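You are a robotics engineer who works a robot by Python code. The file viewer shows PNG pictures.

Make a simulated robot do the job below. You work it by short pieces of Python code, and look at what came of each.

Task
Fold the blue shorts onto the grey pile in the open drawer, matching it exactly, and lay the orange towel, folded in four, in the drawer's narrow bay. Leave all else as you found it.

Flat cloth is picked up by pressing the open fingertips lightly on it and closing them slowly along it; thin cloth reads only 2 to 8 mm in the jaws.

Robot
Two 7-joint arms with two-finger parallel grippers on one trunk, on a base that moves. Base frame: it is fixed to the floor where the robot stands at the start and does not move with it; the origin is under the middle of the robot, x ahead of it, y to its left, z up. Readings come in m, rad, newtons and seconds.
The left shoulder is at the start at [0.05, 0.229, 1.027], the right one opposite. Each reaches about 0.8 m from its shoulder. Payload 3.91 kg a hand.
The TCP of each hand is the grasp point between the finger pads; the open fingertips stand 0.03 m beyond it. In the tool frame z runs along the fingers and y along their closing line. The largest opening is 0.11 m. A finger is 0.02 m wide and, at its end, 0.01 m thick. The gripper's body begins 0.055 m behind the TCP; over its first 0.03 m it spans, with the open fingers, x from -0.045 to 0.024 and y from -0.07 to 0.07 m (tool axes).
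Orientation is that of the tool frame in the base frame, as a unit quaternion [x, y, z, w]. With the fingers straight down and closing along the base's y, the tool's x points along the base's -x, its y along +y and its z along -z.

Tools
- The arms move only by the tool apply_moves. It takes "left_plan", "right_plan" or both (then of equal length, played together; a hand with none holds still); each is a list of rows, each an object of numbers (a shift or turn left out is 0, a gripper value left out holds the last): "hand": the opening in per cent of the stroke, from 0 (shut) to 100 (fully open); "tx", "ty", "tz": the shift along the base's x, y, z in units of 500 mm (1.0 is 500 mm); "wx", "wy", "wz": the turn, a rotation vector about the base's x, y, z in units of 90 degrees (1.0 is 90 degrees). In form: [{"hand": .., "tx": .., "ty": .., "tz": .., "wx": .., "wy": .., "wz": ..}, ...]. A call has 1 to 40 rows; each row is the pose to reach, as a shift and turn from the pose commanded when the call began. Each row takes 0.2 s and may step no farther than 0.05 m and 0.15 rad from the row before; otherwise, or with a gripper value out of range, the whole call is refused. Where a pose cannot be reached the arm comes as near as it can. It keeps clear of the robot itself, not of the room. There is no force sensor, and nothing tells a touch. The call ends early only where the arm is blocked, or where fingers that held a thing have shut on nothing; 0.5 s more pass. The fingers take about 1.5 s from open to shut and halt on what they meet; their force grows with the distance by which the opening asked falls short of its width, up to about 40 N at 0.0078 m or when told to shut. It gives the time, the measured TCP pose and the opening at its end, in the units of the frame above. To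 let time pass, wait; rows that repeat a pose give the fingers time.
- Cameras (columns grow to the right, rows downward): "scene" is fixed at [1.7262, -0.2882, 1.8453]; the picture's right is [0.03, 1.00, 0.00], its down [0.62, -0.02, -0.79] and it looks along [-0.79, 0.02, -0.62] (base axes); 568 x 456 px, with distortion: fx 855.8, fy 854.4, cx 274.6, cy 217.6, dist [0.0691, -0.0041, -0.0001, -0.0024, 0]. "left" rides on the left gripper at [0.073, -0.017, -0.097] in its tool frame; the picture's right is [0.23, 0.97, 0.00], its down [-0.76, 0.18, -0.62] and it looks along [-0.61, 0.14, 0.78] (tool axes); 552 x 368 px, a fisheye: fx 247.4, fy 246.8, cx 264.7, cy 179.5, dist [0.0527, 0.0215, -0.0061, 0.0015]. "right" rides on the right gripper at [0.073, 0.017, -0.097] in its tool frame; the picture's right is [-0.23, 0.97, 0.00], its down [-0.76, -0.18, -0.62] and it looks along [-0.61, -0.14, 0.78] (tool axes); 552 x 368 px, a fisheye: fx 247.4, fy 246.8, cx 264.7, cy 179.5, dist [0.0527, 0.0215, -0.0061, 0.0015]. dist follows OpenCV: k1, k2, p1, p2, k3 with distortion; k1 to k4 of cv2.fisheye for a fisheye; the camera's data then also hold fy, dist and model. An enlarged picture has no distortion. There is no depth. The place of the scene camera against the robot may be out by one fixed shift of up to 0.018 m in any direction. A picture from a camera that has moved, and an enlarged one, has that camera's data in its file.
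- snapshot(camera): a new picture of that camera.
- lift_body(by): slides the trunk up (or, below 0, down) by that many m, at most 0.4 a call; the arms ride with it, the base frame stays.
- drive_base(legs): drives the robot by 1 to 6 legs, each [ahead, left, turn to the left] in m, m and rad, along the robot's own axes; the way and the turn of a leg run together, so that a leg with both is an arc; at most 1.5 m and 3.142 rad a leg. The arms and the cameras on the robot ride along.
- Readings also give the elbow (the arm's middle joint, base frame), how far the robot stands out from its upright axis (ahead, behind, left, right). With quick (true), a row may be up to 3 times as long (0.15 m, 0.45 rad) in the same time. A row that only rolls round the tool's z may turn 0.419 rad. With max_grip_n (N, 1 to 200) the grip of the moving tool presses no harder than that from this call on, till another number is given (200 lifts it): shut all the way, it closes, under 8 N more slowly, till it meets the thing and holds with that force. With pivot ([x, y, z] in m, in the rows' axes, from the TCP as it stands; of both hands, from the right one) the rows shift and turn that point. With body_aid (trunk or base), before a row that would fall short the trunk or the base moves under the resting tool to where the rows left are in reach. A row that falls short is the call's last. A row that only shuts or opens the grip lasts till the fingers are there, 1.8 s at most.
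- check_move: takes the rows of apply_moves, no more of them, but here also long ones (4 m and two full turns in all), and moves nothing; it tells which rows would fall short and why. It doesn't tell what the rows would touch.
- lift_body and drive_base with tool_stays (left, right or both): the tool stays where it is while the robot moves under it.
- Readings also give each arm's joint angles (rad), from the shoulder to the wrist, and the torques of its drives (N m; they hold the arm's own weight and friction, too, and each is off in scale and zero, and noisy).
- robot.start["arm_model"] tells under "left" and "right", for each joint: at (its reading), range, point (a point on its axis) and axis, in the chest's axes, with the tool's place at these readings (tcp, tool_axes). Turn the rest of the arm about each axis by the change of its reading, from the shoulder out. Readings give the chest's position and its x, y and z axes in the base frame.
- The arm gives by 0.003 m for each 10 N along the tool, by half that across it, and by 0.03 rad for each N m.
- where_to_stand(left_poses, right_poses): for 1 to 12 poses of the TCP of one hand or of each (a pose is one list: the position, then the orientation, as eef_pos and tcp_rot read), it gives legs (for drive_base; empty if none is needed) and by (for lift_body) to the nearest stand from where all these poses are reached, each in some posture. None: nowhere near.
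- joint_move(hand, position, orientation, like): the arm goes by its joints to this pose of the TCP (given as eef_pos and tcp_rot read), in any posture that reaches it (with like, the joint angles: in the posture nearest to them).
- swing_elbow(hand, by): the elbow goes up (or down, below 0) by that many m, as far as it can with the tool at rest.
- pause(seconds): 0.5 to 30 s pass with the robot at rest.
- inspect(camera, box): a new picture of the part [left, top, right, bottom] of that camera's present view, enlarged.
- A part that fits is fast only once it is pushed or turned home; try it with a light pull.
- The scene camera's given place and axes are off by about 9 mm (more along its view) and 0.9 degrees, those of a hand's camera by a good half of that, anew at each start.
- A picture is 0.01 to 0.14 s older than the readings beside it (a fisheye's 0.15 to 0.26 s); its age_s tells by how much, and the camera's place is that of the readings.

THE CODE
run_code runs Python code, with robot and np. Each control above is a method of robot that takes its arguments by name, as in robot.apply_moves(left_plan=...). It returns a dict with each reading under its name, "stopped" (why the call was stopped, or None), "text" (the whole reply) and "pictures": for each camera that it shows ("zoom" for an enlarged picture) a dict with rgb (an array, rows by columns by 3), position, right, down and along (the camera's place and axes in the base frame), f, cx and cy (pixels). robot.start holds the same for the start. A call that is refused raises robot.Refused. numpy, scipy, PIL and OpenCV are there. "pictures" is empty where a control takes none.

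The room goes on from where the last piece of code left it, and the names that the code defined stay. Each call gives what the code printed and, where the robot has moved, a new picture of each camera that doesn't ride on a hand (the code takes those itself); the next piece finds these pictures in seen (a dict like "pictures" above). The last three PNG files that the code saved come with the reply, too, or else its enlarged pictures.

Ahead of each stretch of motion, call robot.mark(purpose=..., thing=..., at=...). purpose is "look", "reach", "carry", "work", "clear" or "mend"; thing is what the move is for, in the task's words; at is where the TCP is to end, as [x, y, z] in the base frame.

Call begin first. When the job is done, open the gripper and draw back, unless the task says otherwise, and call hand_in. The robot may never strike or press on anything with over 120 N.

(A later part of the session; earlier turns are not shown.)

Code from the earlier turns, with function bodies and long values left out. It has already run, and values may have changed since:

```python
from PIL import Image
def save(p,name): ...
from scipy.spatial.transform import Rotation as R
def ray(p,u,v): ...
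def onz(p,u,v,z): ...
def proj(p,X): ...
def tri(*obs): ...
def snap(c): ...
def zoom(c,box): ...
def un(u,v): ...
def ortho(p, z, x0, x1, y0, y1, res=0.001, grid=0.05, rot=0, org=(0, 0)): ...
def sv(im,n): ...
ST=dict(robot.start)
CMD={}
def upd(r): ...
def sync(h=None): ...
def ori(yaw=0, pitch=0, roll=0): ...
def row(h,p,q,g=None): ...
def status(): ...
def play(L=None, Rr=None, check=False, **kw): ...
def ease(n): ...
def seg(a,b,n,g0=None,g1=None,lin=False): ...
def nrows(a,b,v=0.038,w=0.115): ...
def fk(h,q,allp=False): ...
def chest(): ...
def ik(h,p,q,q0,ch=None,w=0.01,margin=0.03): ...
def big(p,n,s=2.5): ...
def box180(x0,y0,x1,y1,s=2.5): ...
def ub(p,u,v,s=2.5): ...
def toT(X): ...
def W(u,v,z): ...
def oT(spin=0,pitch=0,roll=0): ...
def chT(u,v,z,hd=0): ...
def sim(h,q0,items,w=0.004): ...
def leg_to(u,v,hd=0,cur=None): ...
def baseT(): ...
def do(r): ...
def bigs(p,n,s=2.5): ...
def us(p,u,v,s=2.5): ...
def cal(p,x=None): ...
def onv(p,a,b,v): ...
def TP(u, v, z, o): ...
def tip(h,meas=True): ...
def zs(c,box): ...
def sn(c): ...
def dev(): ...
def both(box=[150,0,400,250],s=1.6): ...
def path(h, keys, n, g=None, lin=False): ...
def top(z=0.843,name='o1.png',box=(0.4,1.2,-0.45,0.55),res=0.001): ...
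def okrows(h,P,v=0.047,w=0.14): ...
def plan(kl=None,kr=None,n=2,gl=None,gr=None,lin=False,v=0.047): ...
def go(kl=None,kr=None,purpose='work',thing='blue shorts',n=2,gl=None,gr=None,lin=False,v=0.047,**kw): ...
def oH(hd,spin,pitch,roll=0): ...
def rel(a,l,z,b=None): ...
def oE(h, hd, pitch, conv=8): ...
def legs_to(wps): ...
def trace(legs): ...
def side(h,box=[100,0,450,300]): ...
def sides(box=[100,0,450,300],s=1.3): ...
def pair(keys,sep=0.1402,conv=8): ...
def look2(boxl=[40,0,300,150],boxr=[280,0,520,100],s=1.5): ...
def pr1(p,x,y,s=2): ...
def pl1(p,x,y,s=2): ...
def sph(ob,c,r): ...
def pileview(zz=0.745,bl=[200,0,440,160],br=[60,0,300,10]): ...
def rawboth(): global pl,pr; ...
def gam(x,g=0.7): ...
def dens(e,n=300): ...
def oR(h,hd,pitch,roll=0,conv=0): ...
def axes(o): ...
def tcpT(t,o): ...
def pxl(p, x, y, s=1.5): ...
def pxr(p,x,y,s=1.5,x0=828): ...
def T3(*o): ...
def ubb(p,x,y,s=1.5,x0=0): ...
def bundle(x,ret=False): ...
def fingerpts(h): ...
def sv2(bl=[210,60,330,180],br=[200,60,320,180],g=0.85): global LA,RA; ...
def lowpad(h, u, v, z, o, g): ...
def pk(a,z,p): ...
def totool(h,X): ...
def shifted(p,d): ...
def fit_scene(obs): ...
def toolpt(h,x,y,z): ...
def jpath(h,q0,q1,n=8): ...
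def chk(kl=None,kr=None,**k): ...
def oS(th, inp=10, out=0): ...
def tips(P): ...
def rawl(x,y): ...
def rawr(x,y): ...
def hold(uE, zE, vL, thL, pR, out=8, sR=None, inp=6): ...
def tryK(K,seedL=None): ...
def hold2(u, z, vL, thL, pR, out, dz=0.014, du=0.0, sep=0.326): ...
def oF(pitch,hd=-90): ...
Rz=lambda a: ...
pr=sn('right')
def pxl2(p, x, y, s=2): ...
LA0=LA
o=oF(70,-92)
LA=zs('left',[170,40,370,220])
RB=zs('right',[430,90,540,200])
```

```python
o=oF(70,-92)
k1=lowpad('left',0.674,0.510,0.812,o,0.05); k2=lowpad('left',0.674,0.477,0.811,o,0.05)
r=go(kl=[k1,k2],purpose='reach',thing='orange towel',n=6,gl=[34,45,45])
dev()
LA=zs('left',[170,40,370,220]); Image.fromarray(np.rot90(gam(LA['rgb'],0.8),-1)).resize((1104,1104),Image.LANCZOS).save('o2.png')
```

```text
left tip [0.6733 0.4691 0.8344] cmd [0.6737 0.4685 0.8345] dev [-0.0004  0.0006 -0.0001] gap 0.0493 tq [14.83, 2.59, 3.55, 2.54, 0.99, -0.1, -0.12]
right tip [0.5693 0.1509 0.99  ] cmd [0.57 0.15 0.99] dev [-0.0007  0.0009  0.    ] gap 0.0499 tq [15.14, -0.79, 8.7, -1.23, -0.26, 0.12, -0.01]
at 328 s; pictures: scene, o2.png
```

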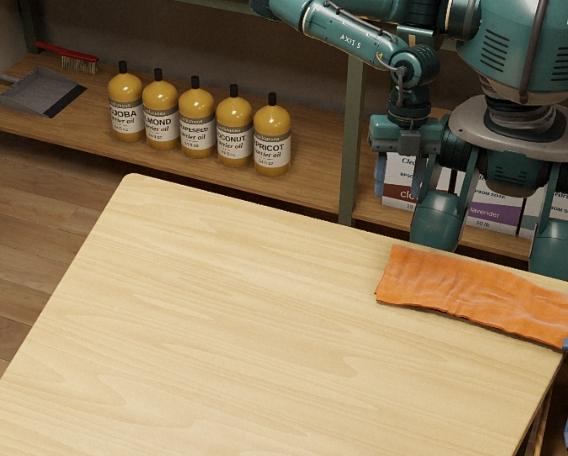

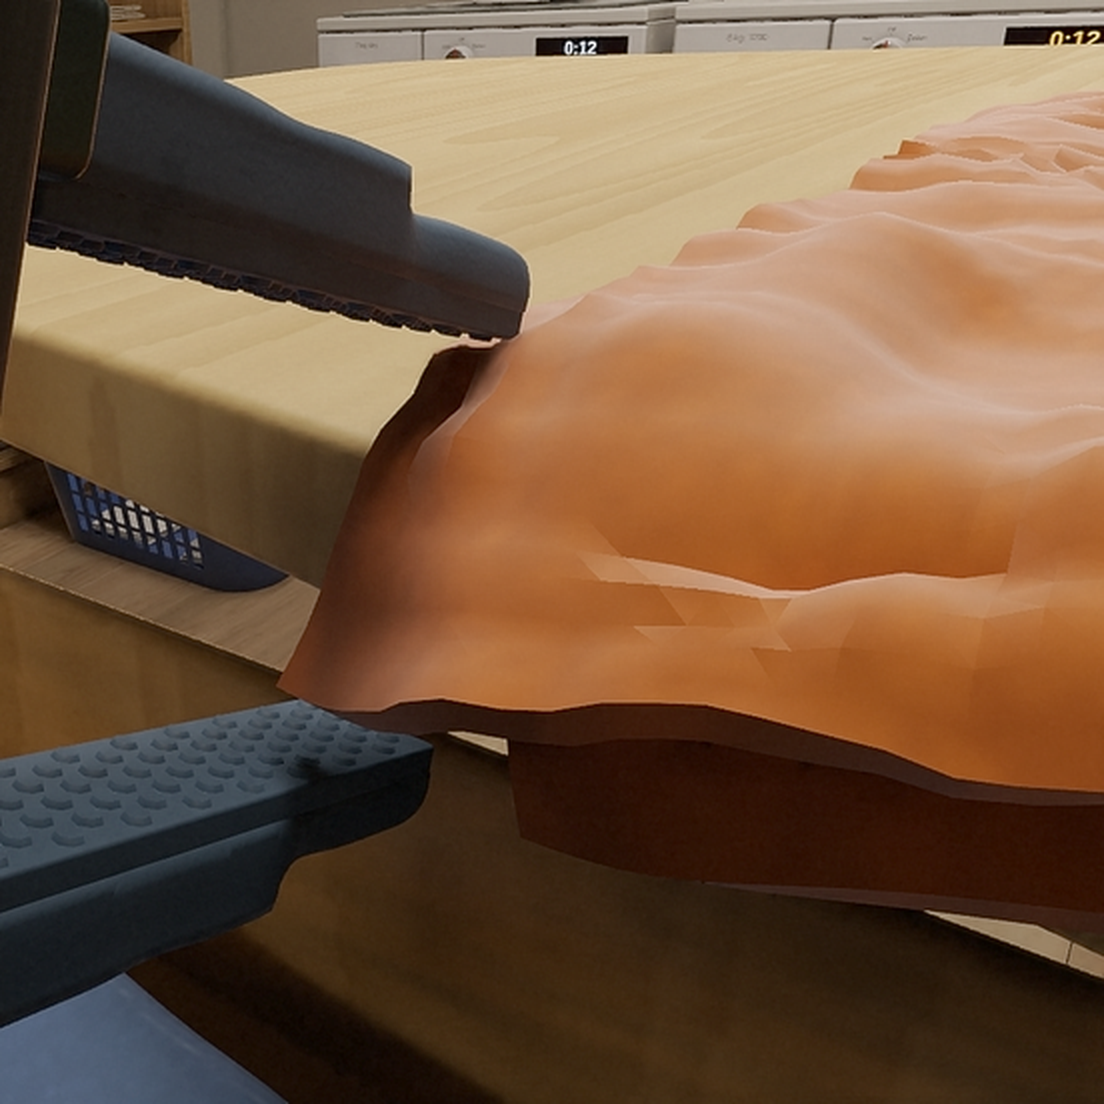

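```python
ks=[lowpad('left',0.674,0.479,0.826,o,0.037),lowpad('left',0.674,0.481,0.841,o,0.022),lowpad('left',0.674,0.481,0.855,o,0.004)]
r=go(kl=ks,purpose='work',thing='orange towel',n=7,gl=[45,32,18,0],lin=True)
p,q=CMD['left']; r=play([(p,q,0)],None); print(ST['left_finger_gap'])
LA=zs('left',[170,40,370,220]); Image.fromarray(np.rot90(gam(LA['rgb'],0.8),-1)).resize((1104,1104),Image.LANCZOS).save('o2.png')
```

```text
0.0025
at 330 s; pictures: scene, o2.png
```

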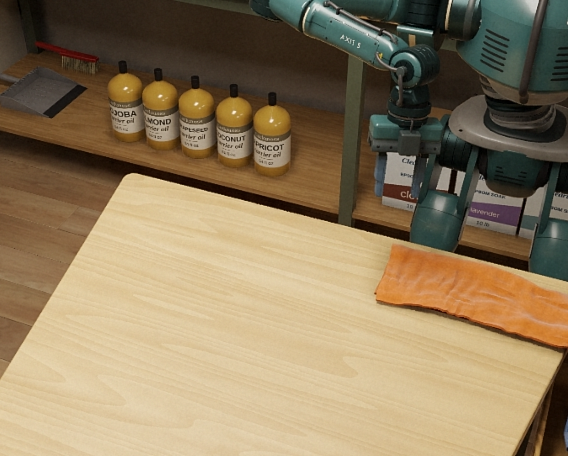

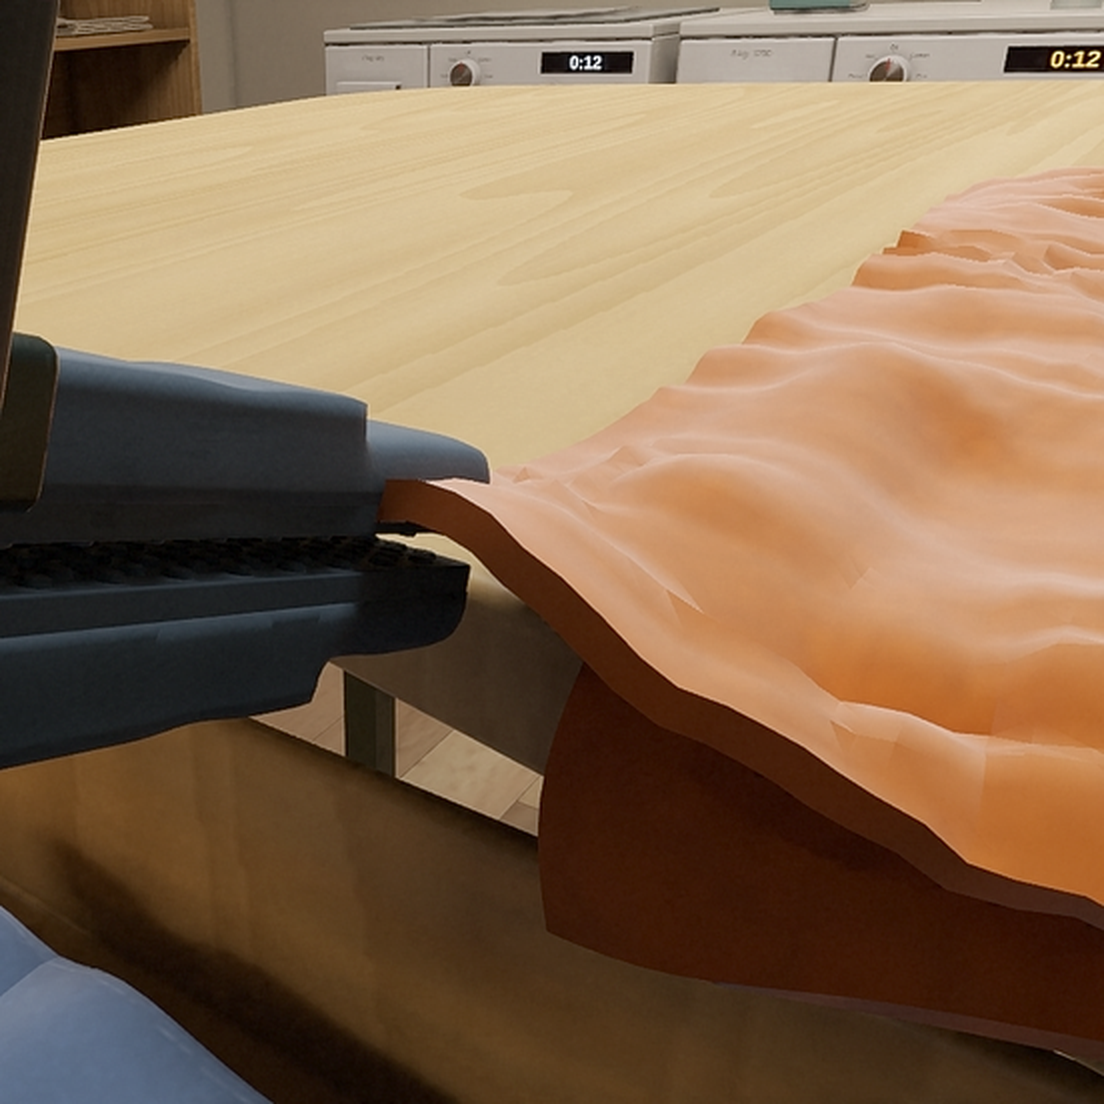

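```python
r=go(kl=[(0.664,0.478,0.888,o),(0.644,0.480,0.888,o),(0.642,0.484,0.866,o)],purpose='work',thing='orange towel',n=8)
LA=zs('left',[130,0,390,220]); Image.fromarray(np.rot90(gam(LA['rgb'],0.8),-1)).resize((1104,1104),Image.LANCZOS).save('o2.png')
RB=zs('right',[380,70,540,210]); big(RB,'o1.png',2)
```

```text
at 332 s; pictures: scene, o2.png, o1.png
```

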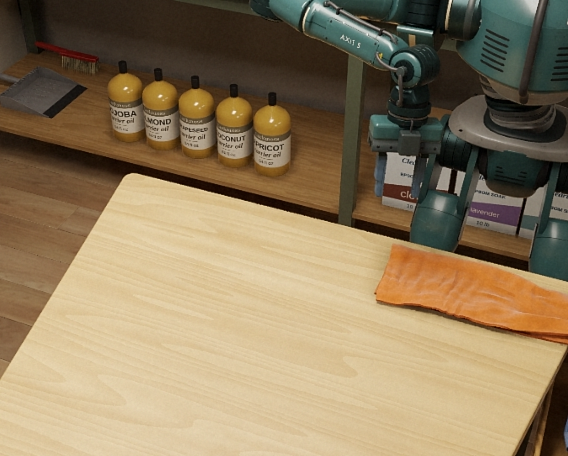

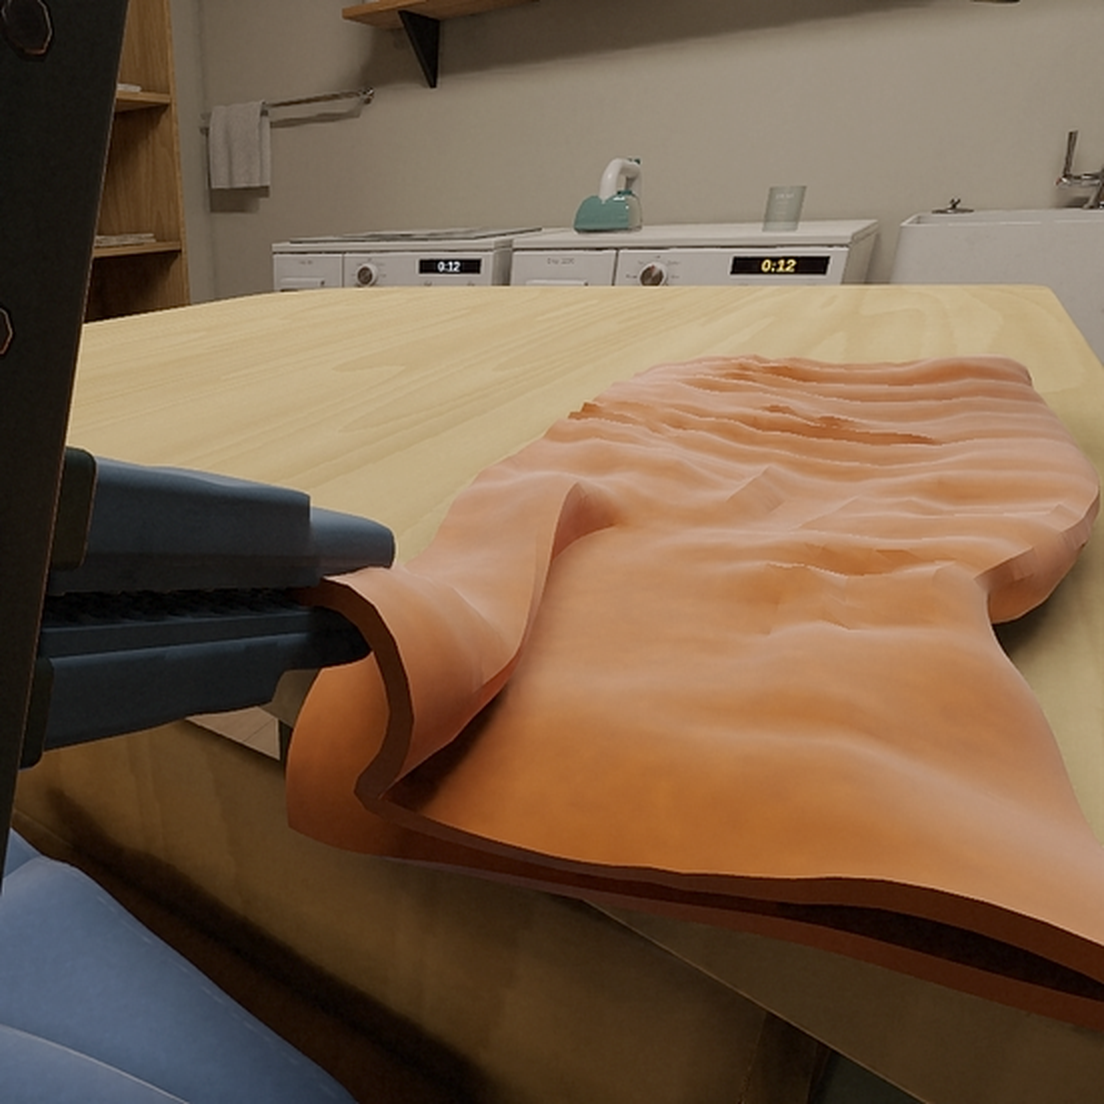

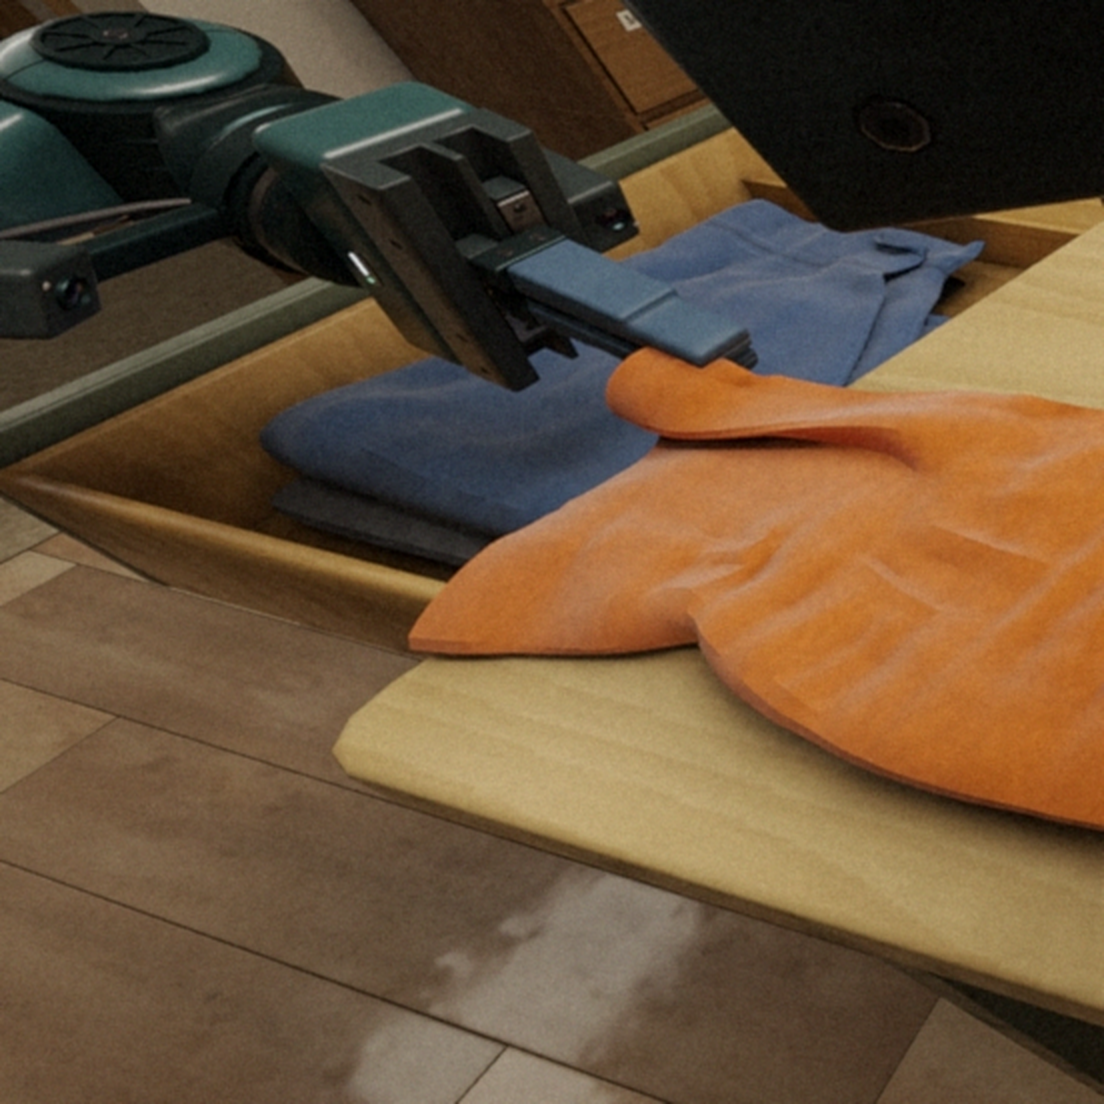

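```python
r=go(kl=[(0.660,0.482,0.880,o),(0.677,0.484,0.866,o),(0.677,0.485,0.857,o)],purpose='mend',thing='orange towel',n=6)
p,q=CMD['left']; r=play([(p,q,14)],None)
o2=oF(70,-96)
r=go(kl=[(0.676,0.520,0.858,o),(0.645,0.545,0.85,o2),(0.612,0.535,0.842,o2)],purpose='reach',thing='orange towel',n=8,gl=[14,25,45,48])
LA1=LA
LA=zs('left',[150,0,370,220]); Image.fromarray(np.rot90(gam(LA['rgb'],0.7),-1)).resize((1104,1104),Image.LANCZOS).save('o2.png')
RB=zs('right',[380,70,540,210]); big(RB,'o1.png',2)
```

```text
at 336 s; pictures: scene, o2.png, o1.png
```

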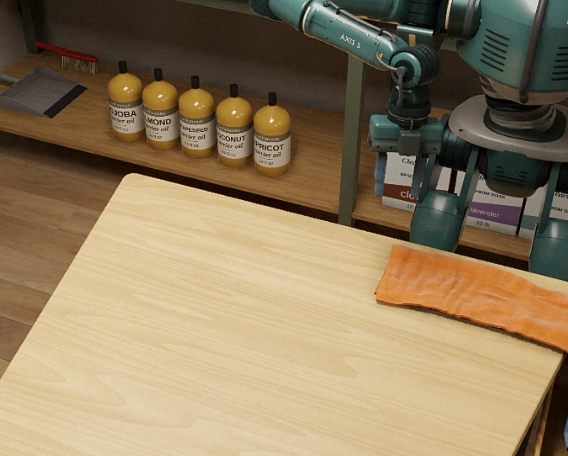

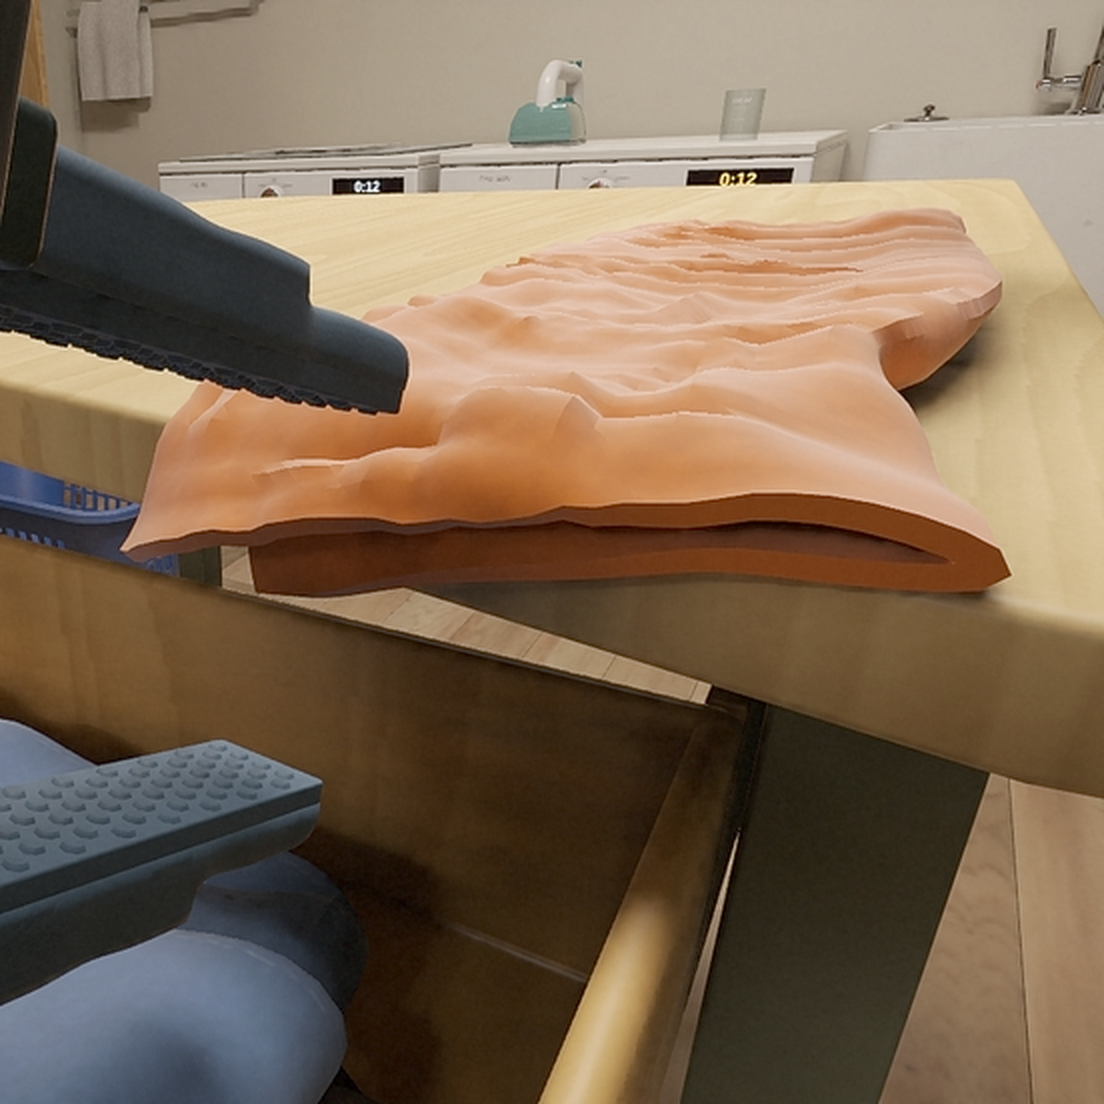

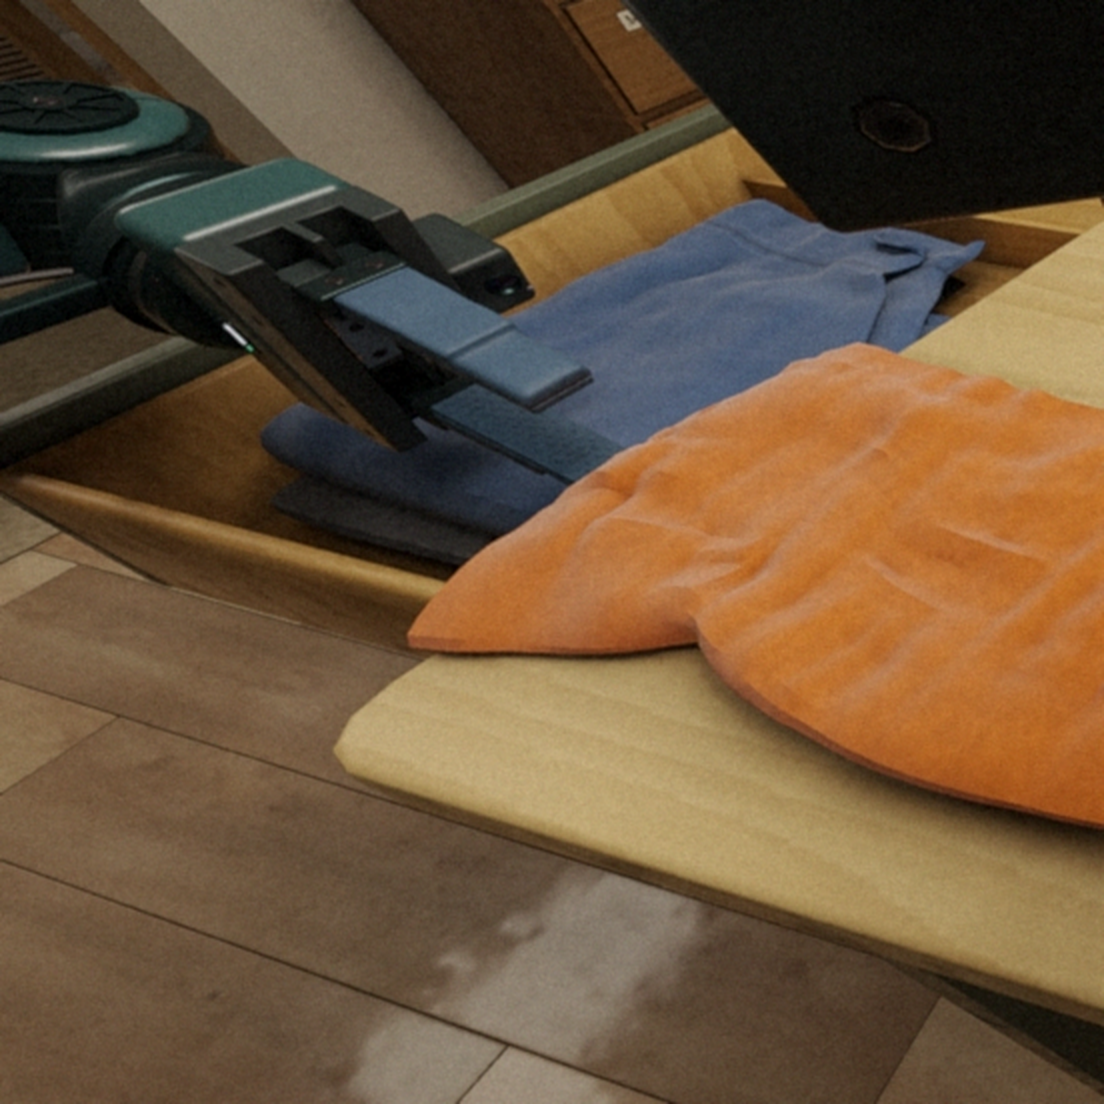

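```python
E0=dens(np.array([(440,748),(560,753),(700,760),(850,775),(980,784)],float)); E1=dens(np.array([(290,828),(350,852),(500,880),(650,912),(800,945),(1000,1000),(1100,1030)],float))
for px in [(258,592),(400,590),(480,586),(550,582),(700,578),(850,588)]:
    b=min((tri(pxl2(LA,*px),pxl2(LA0,*y)) for y in E0),key=lambda t:sum(t[1])); c=min((tri(pxl2(LA,*px),pxl2(LA1,*y)) for y in E1),key=lambda t:sum(t[1]))
    print(px,toT(b[0]),b[1][0],toT(c[0]),c[1][0])
print('table top edge',[toT(onz(*pxl2(LA,*p),0.841)).round(4).tolist() for p in [(20,392),(150,425),(1030,615),(1100,632)]],[toT(onz(*pxl2(LA0,*p),0.841)).round(4).tolist() for p in [(150,540),(370,603),(1050,822)]])
# lower edge of the table's side
E2=dens(np.array([(120,568),(355,660),(540,752),(812,845),(1060,938)],float))
for px in [(450,600),(600,652),(750,700),(900,745)]:
    b=min((tri(pxl2(LA,*px),pxl2(LA0,*y)) for y in E2),key=lambda t:sum(t[1])); print(toT(b[0]),b[1])
print(toT(LA['position']))
```

```text
(258, 592) [0.65   0.4885 0.816 ] 0.0003 [0.6458 0.4961 0.8198] 0.0
(400, 590) [0.6222 0.4813 0.8197] 0.0 [0.6161 0.4964 0.8271] 0.0001
(480, 586) [0.6064 0.4814 0.8241] 0.0001 [0.6021 0.4951 0.8305] 0.0001
(550, 582) [0.5937 0.4823 0.8281] 0.0 [0.5907 0.4949 0.8336] 0.0001
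(700, 578) [0.57   0.4844 0.8349] 0.0 [0.5691 0.4932 0.8384] 0.0
(850, 588) [0.55   0.4765 0.8344] 0.0001 [0.5502 0.4906 0.8399] 0.0
table top edge [[0.747, 0.4542, 0.841], [0.6932, 0.4664, 0.841], [0.5303, 0.4919, 0.841], [0.5234, 0.4936, 0.841]] [[0.7996, 0.4457, 0.841], [0.689, 0.4596, 0.841], [0.5252, 0.4889, 0.841]]
[0.6098 0.4874 0.8228] [0.0001, 0.0001]
[0.5843 0.4788 0.815 ] [0.0001, 0.0001]
[0.56   0.4727 0.8093] [0.0, 0.0]
[0.5383 0.4755 0.8089] [0.0001, 0.0001]
[0.5528 0.6504 0.902 ]
at 336 s; pictures: none, as the robot has not moved
```

```python
o2=oF(72,-97)
k1=lowpad('left',0.609,0.515,0.816,o2,0.052); k2=lowpad('left',0.606,0.483,0.816,o2,0.052)
r=go(kl=[k1,k2],purpose='reach',thing='orange towel',n=6,gl=48)
dev()
LA=zs('left',[190,60,330,200]); Image.fromarray(np.rot90(gam(LA['rgb'],0.6),-1)).resize((1104,1104),Image.LANCZOS).save('o2.png')
```

```text
left tip [0.6049 0.4755 0.8403] cmd [0.605  0.475  0.8407] dev [-0.0001  0.0005 -0.0004] gap 0.0533 tq [11.27, 4.34, 4.44, 3.99, 0.98, 0.12, -0.01]
right tip [0.5694 0.1509 0.99  ] cmd [0.57 0.15 0.99] dev [-0.0006  0.0009  0.    ] gap 0.0499 tq [15.04, -0.54, 8.86, -1.13, -0.26, 0.11, -0.03]
at 338 s; pictures: scene, o2.png
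```

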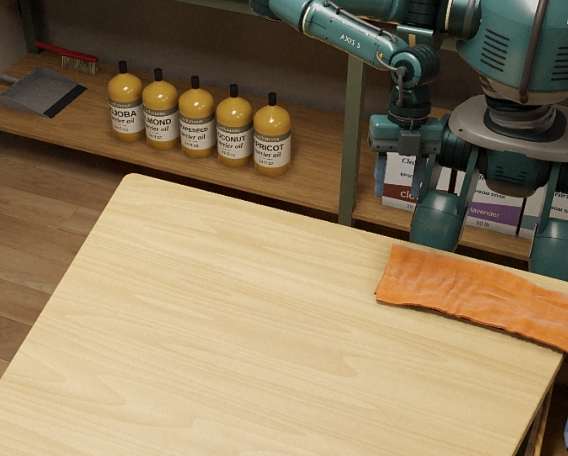

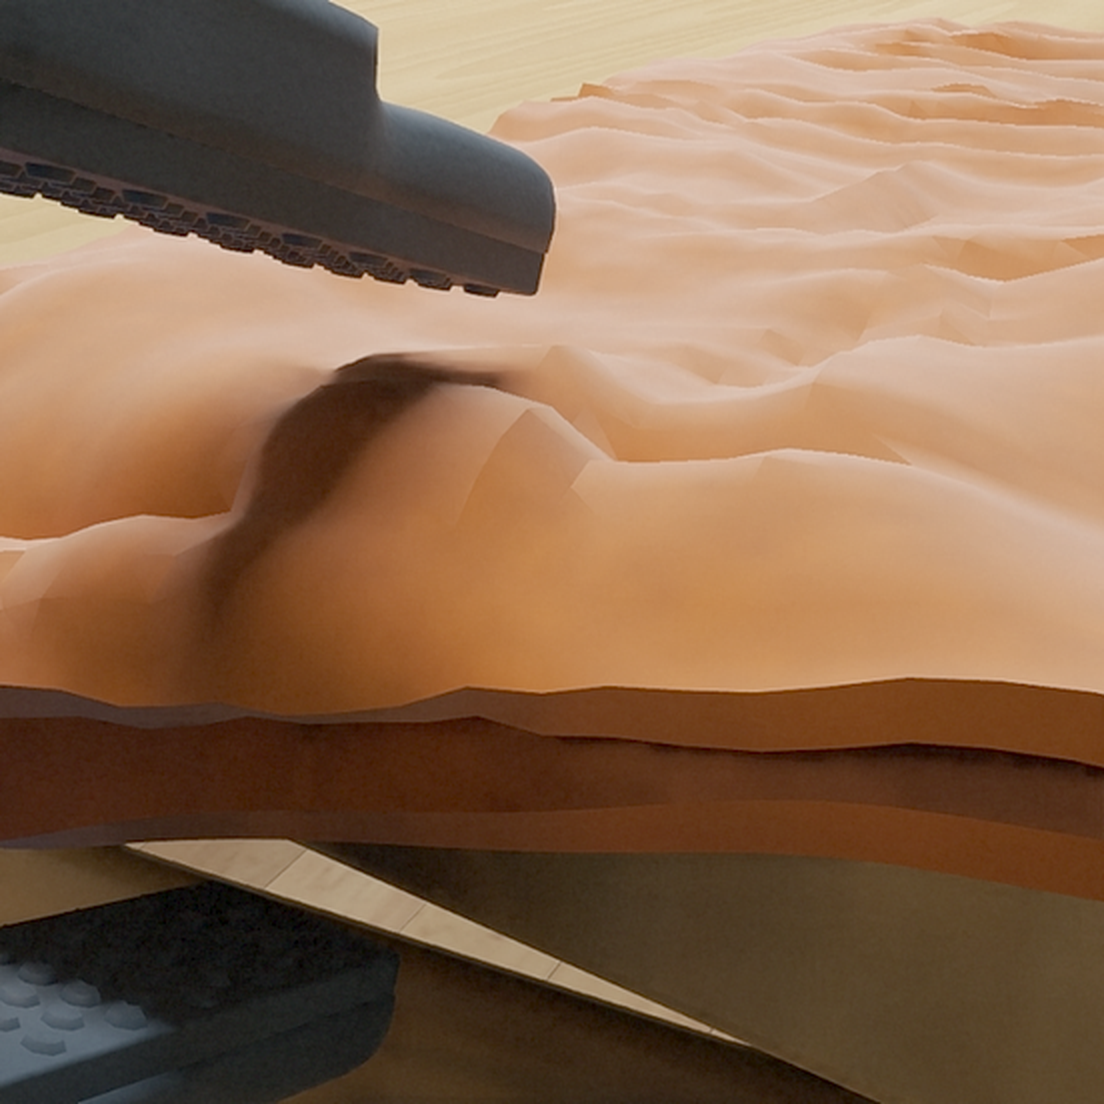

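```python
ks=[lowpad('left',0.606,0.4815,0.828,o2,0.040),lowpad('left',0.606,0.4815,0.839,o2,0.027),lowpad('left',0.606,0.4815,0.849,o2,0.010)]
r=go(kl=ks,purpose='reach',thing='orange towel',n=7,gl=[48,36,23,5],lin=True)
p,q=CMD['left']; r=play([(p,q,0)],None); dev()
LA=zs('left',[150,0,370,220]); Image.fromarray(np.rot90(gam(LA['rgb'],0.7),-1)).resize((1104,1104),Image.LANCZOS).save('o2.png')
RB=zs('right',[380,70,540,210]); big(RB,'o1.png',2)
```

```text
left tip [0.6058 0.4801 0.8532] cmd [0.6058 0.48   0.8538] dev [ 0.      0.0001 -0.0006] gap 0.005 tq [11.92, 4.98, 4.91, 3.45, 0.87, -0.01, 0.02]
right tip [0.5694 0.1509 0.99  ] cmd [0.57 0.15 0.99] dev [-0.0006  0.0009  0.    ] gap 0.0499 tq [15.12, -0.84, 8.56, -1.07, -0.24, 0.16, -0.04]
at 341 s; pictures: scene, o2.png, o1.png
```

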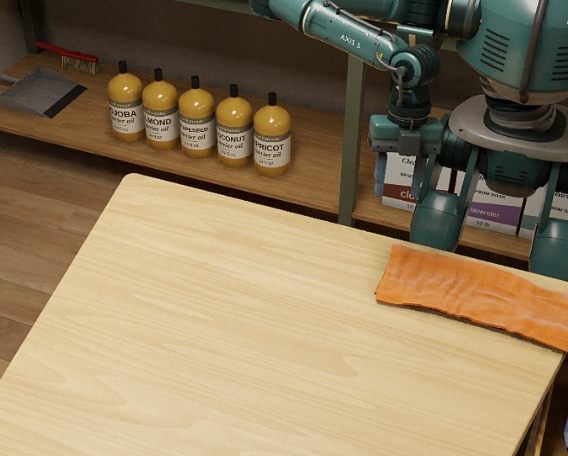

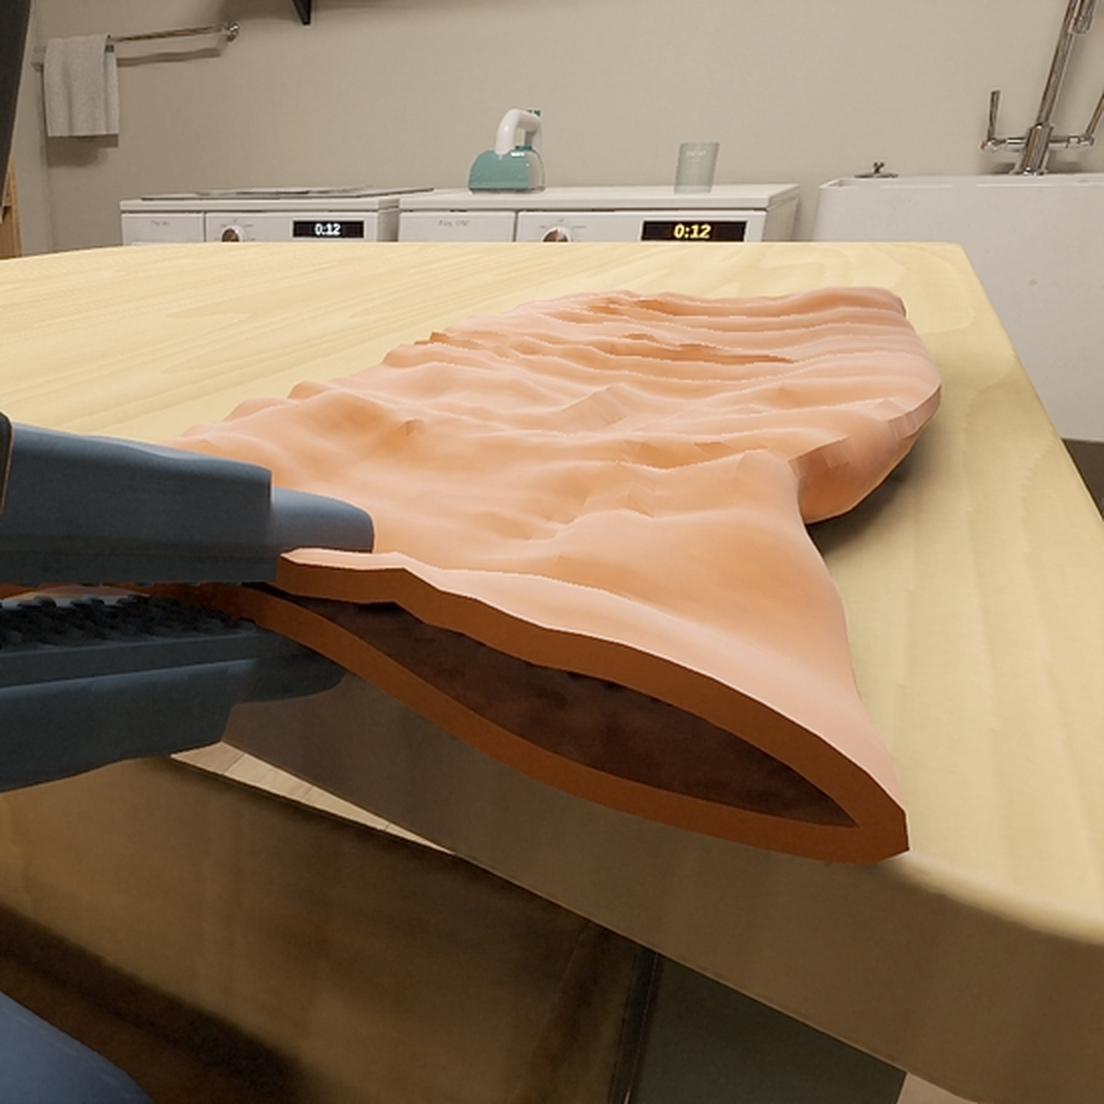

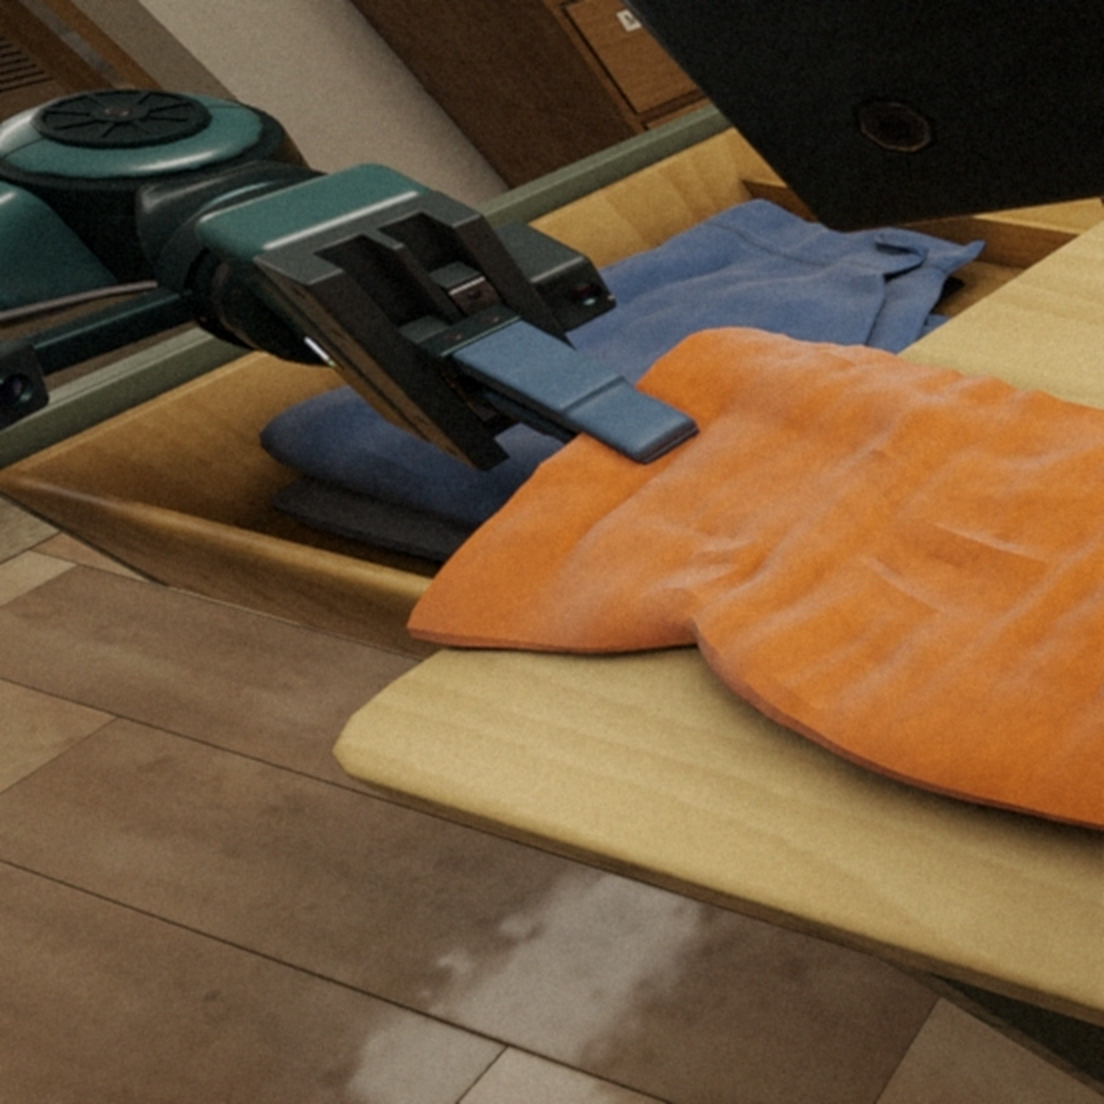

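```python
def oC(p,hd=-90,a=10): return oF(p,hd)*R.from_euler('y',a,degrees=True)
print(axes(oC(72,-87)),axes(o2),axes(oC(20)))
kl=[(0.606,0.47,0.92,oC(62,-87)),(0.605,0.42,1.04,oC(45,-85)),(0.61,0.37,1.15,oC(35,-80)),(0.62,0.37,1.225,oC(30,-72))]
kr=[(0.56,0.10,1.0,oT(20,12)),(0.55,0.05,1.02,oT(15,15)),(0.55,0.04,1.03,oT(10,15)),(0.55,0.04,1.03,oT(10,15))]
_=chk(kl,kr,n=12)
r=go(kl,kr,purpose='carry',thing='orange towel',n=14)
status(); S2=zs('scene',[380,60,568,340]); bigs(S2,'o1.png',2); pl=sn('left'); pr=sn('right')
im=Image.new('RGB',(736+1104,1104)); im.paste(Image.fromarray(np.rot90(pl['rgb'],-1)).resize((736,1104),Image.LANCZOS),(0,0)); im.paste(Image.fromarray(pr['rgb'][::-1,::-1]).resize((1104,736),Image.LANCZOS),(736,0)); im.save('both.png')
```

```text
{'x': [-0.99, 0.11, 0.05], 'y': [-0.02, 0.31, -0.95], 'z': [-0.12, -0.94, -0.3]} {'x': [-0.99, 0.12, 0.0], 'y': [0.04, 0.31, -0.95], 'z': [-0.12, -0.94, -0.31]} {'x': [-0.98, 0.06, 0.16], 'y': [-0.0, 0.94, -0.34], 'z': [-0.17, -0.34, -0.93]}
every row is in reach
left [0.7201 0.1166 1.2506] cmd [0.7212 0.1164 1.2506] rot err 0.008 gap 0.005 q [1.749, 0.447, -0.962, 1.286, 1.897, -1.824, 1.312] elbow [0.674, 0.4209, 1.2201]
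right [ 0.5152 -0.1717  1.0589] cmd [ 0.5157 -0.1724  1.059 ] rot err 0.004 gap 0.0499 q [2.025, 1.131, -1.791, 2.142, 1.618, -1.491, 0.824] elbow [0.2128, -0.307, 1.22]
base [0.2376, 0.2242, -0.392] chest [0.2348, 0.2277, 1.1576] out [0.54, 0.3, 0.42, 0.57] t 344.5
at 347 s; pictures: scene, o1.png, both.png
```

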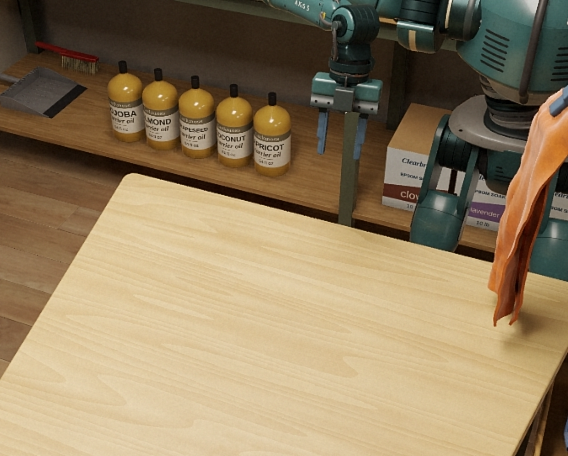

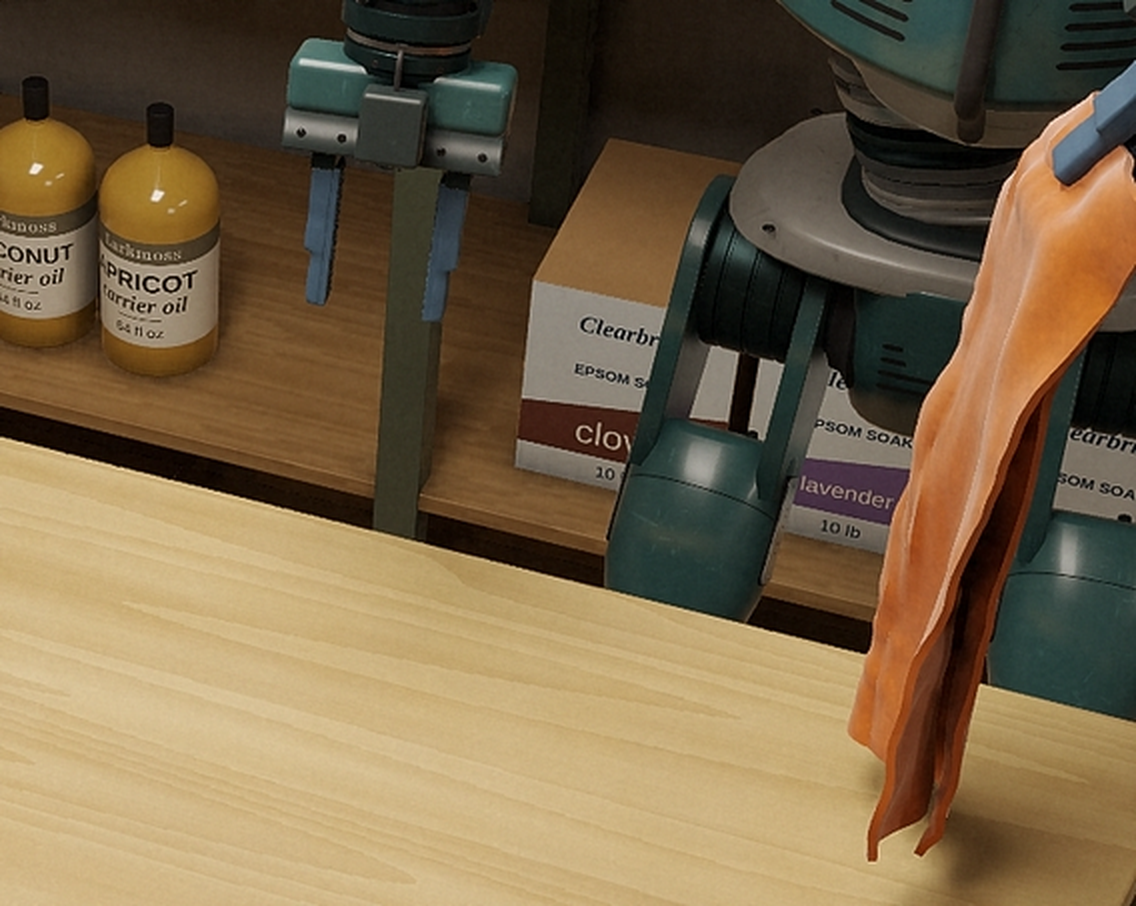

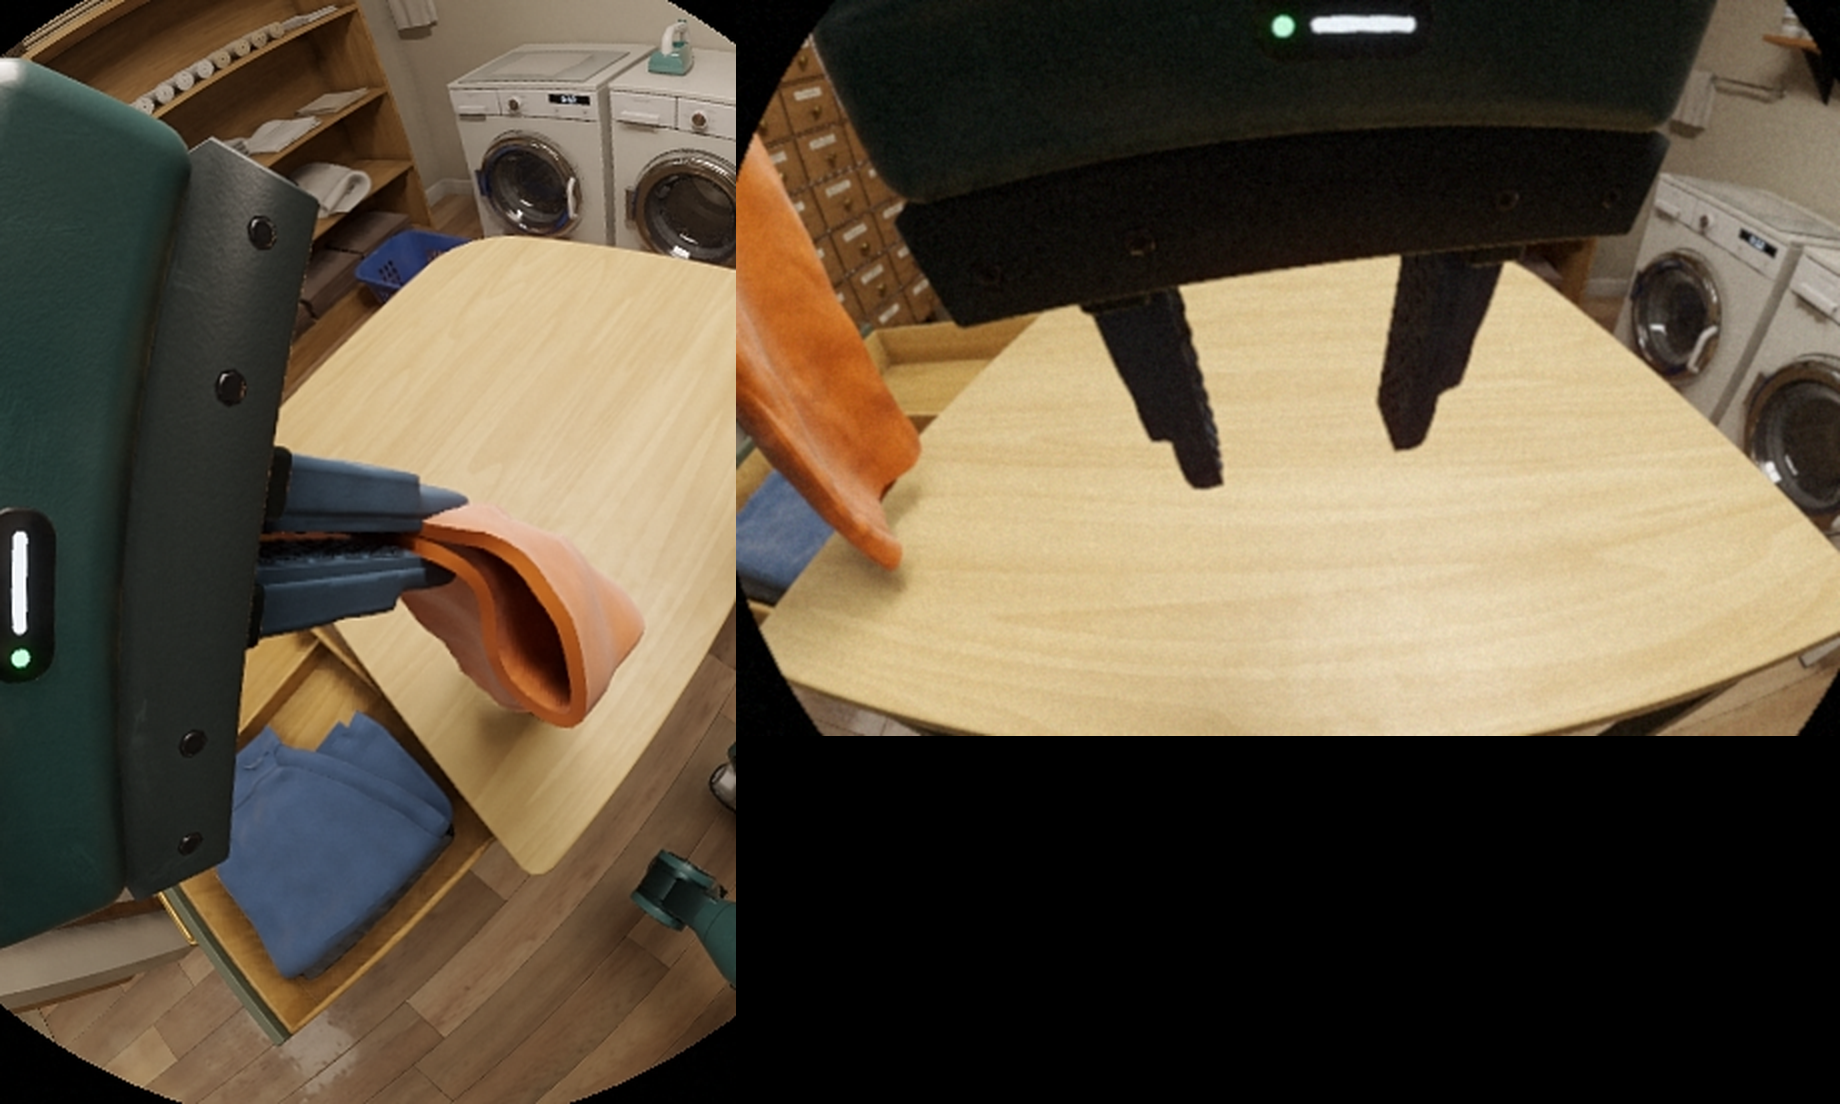

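```python
legs=legs_to([(0.14,0.60,-18),(0.28,0.76,-50)]); print(legs); tr_=trace(legs); print(np.linalg.norm(tr_[:,:2]-[0.51,0.42],axis=1).min(), tr_[::20].round(2))
robot.mark(purpose='carry',thing='orange towel',at=[float(x) for x in W(0.647,0.43,1.25)])
r=do(robot.drive_base(legs=legs)); print(baseT()); print(tip('left'),tip('right'),axes(CMD['left'][1]),axes(CMD['right'][1])); status()
pl=sn('left'); Image.fromarray(np.rot90(pl['rgb'],-1)).resize((736,1104),Image.LANCZOS).save('both.png')
```

```text
[[-0.039466468354794816, 0.3002592143269322, -0.3183490055616921], [0.026943213961039915, 0.2136996652581845, -0.5585053606381856]]
0.38590063487898024 [[  0.13   0.3   -0.12]
 [  0.12   0.43  -7.42]
 [  0.13   0.55 -14.72]
 [  0.16   0.64 -25.04]
 [  0.22   0.71 -37.84]]
(array([0.2758, 0.7665]), np.float64(-50.07))
[0.6472 0.4307 1.2251] [0.3483 0.2741 1.0302] {'x': [-0.78, 0.6, 0.15], 'y': [0.47, 0.73, -0.5], 'z': [-0.41, -0.32, -0.85]} {'x': [-0.74, 0.62, -0.25], 'y': [0.65, 0.76, -0.05], 'z': [0.16, -0.2, -0.97]}
left [0.7783 0.1517 1.2507] cmd [0.7783 0.1517 1.2507] rot err 0.000 gap 0.005 q [1.749, 0.445, -0.962, 1.279, 1.899, -1.826, 1.312] elbow [0.9833, 0.3819, 1.2199]
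right [0.4249 0.1258 1.0592] cmd [0.4249 0.1258 1.0592] rot err 0.000 gap 0.0499 q [2.026, 1.131, -1.791, 2.143, 1.618, -1.491, 0.824] elbow [0.129, 0.273, 1.22]
base [0.5502, 0.6007, -1.27] chest [0.5542, 0.5969, 1.1579] out [0.54, 0.3, 0.42, 0.57] t 352.5
at 353 s; pictures: scene, both.png
```

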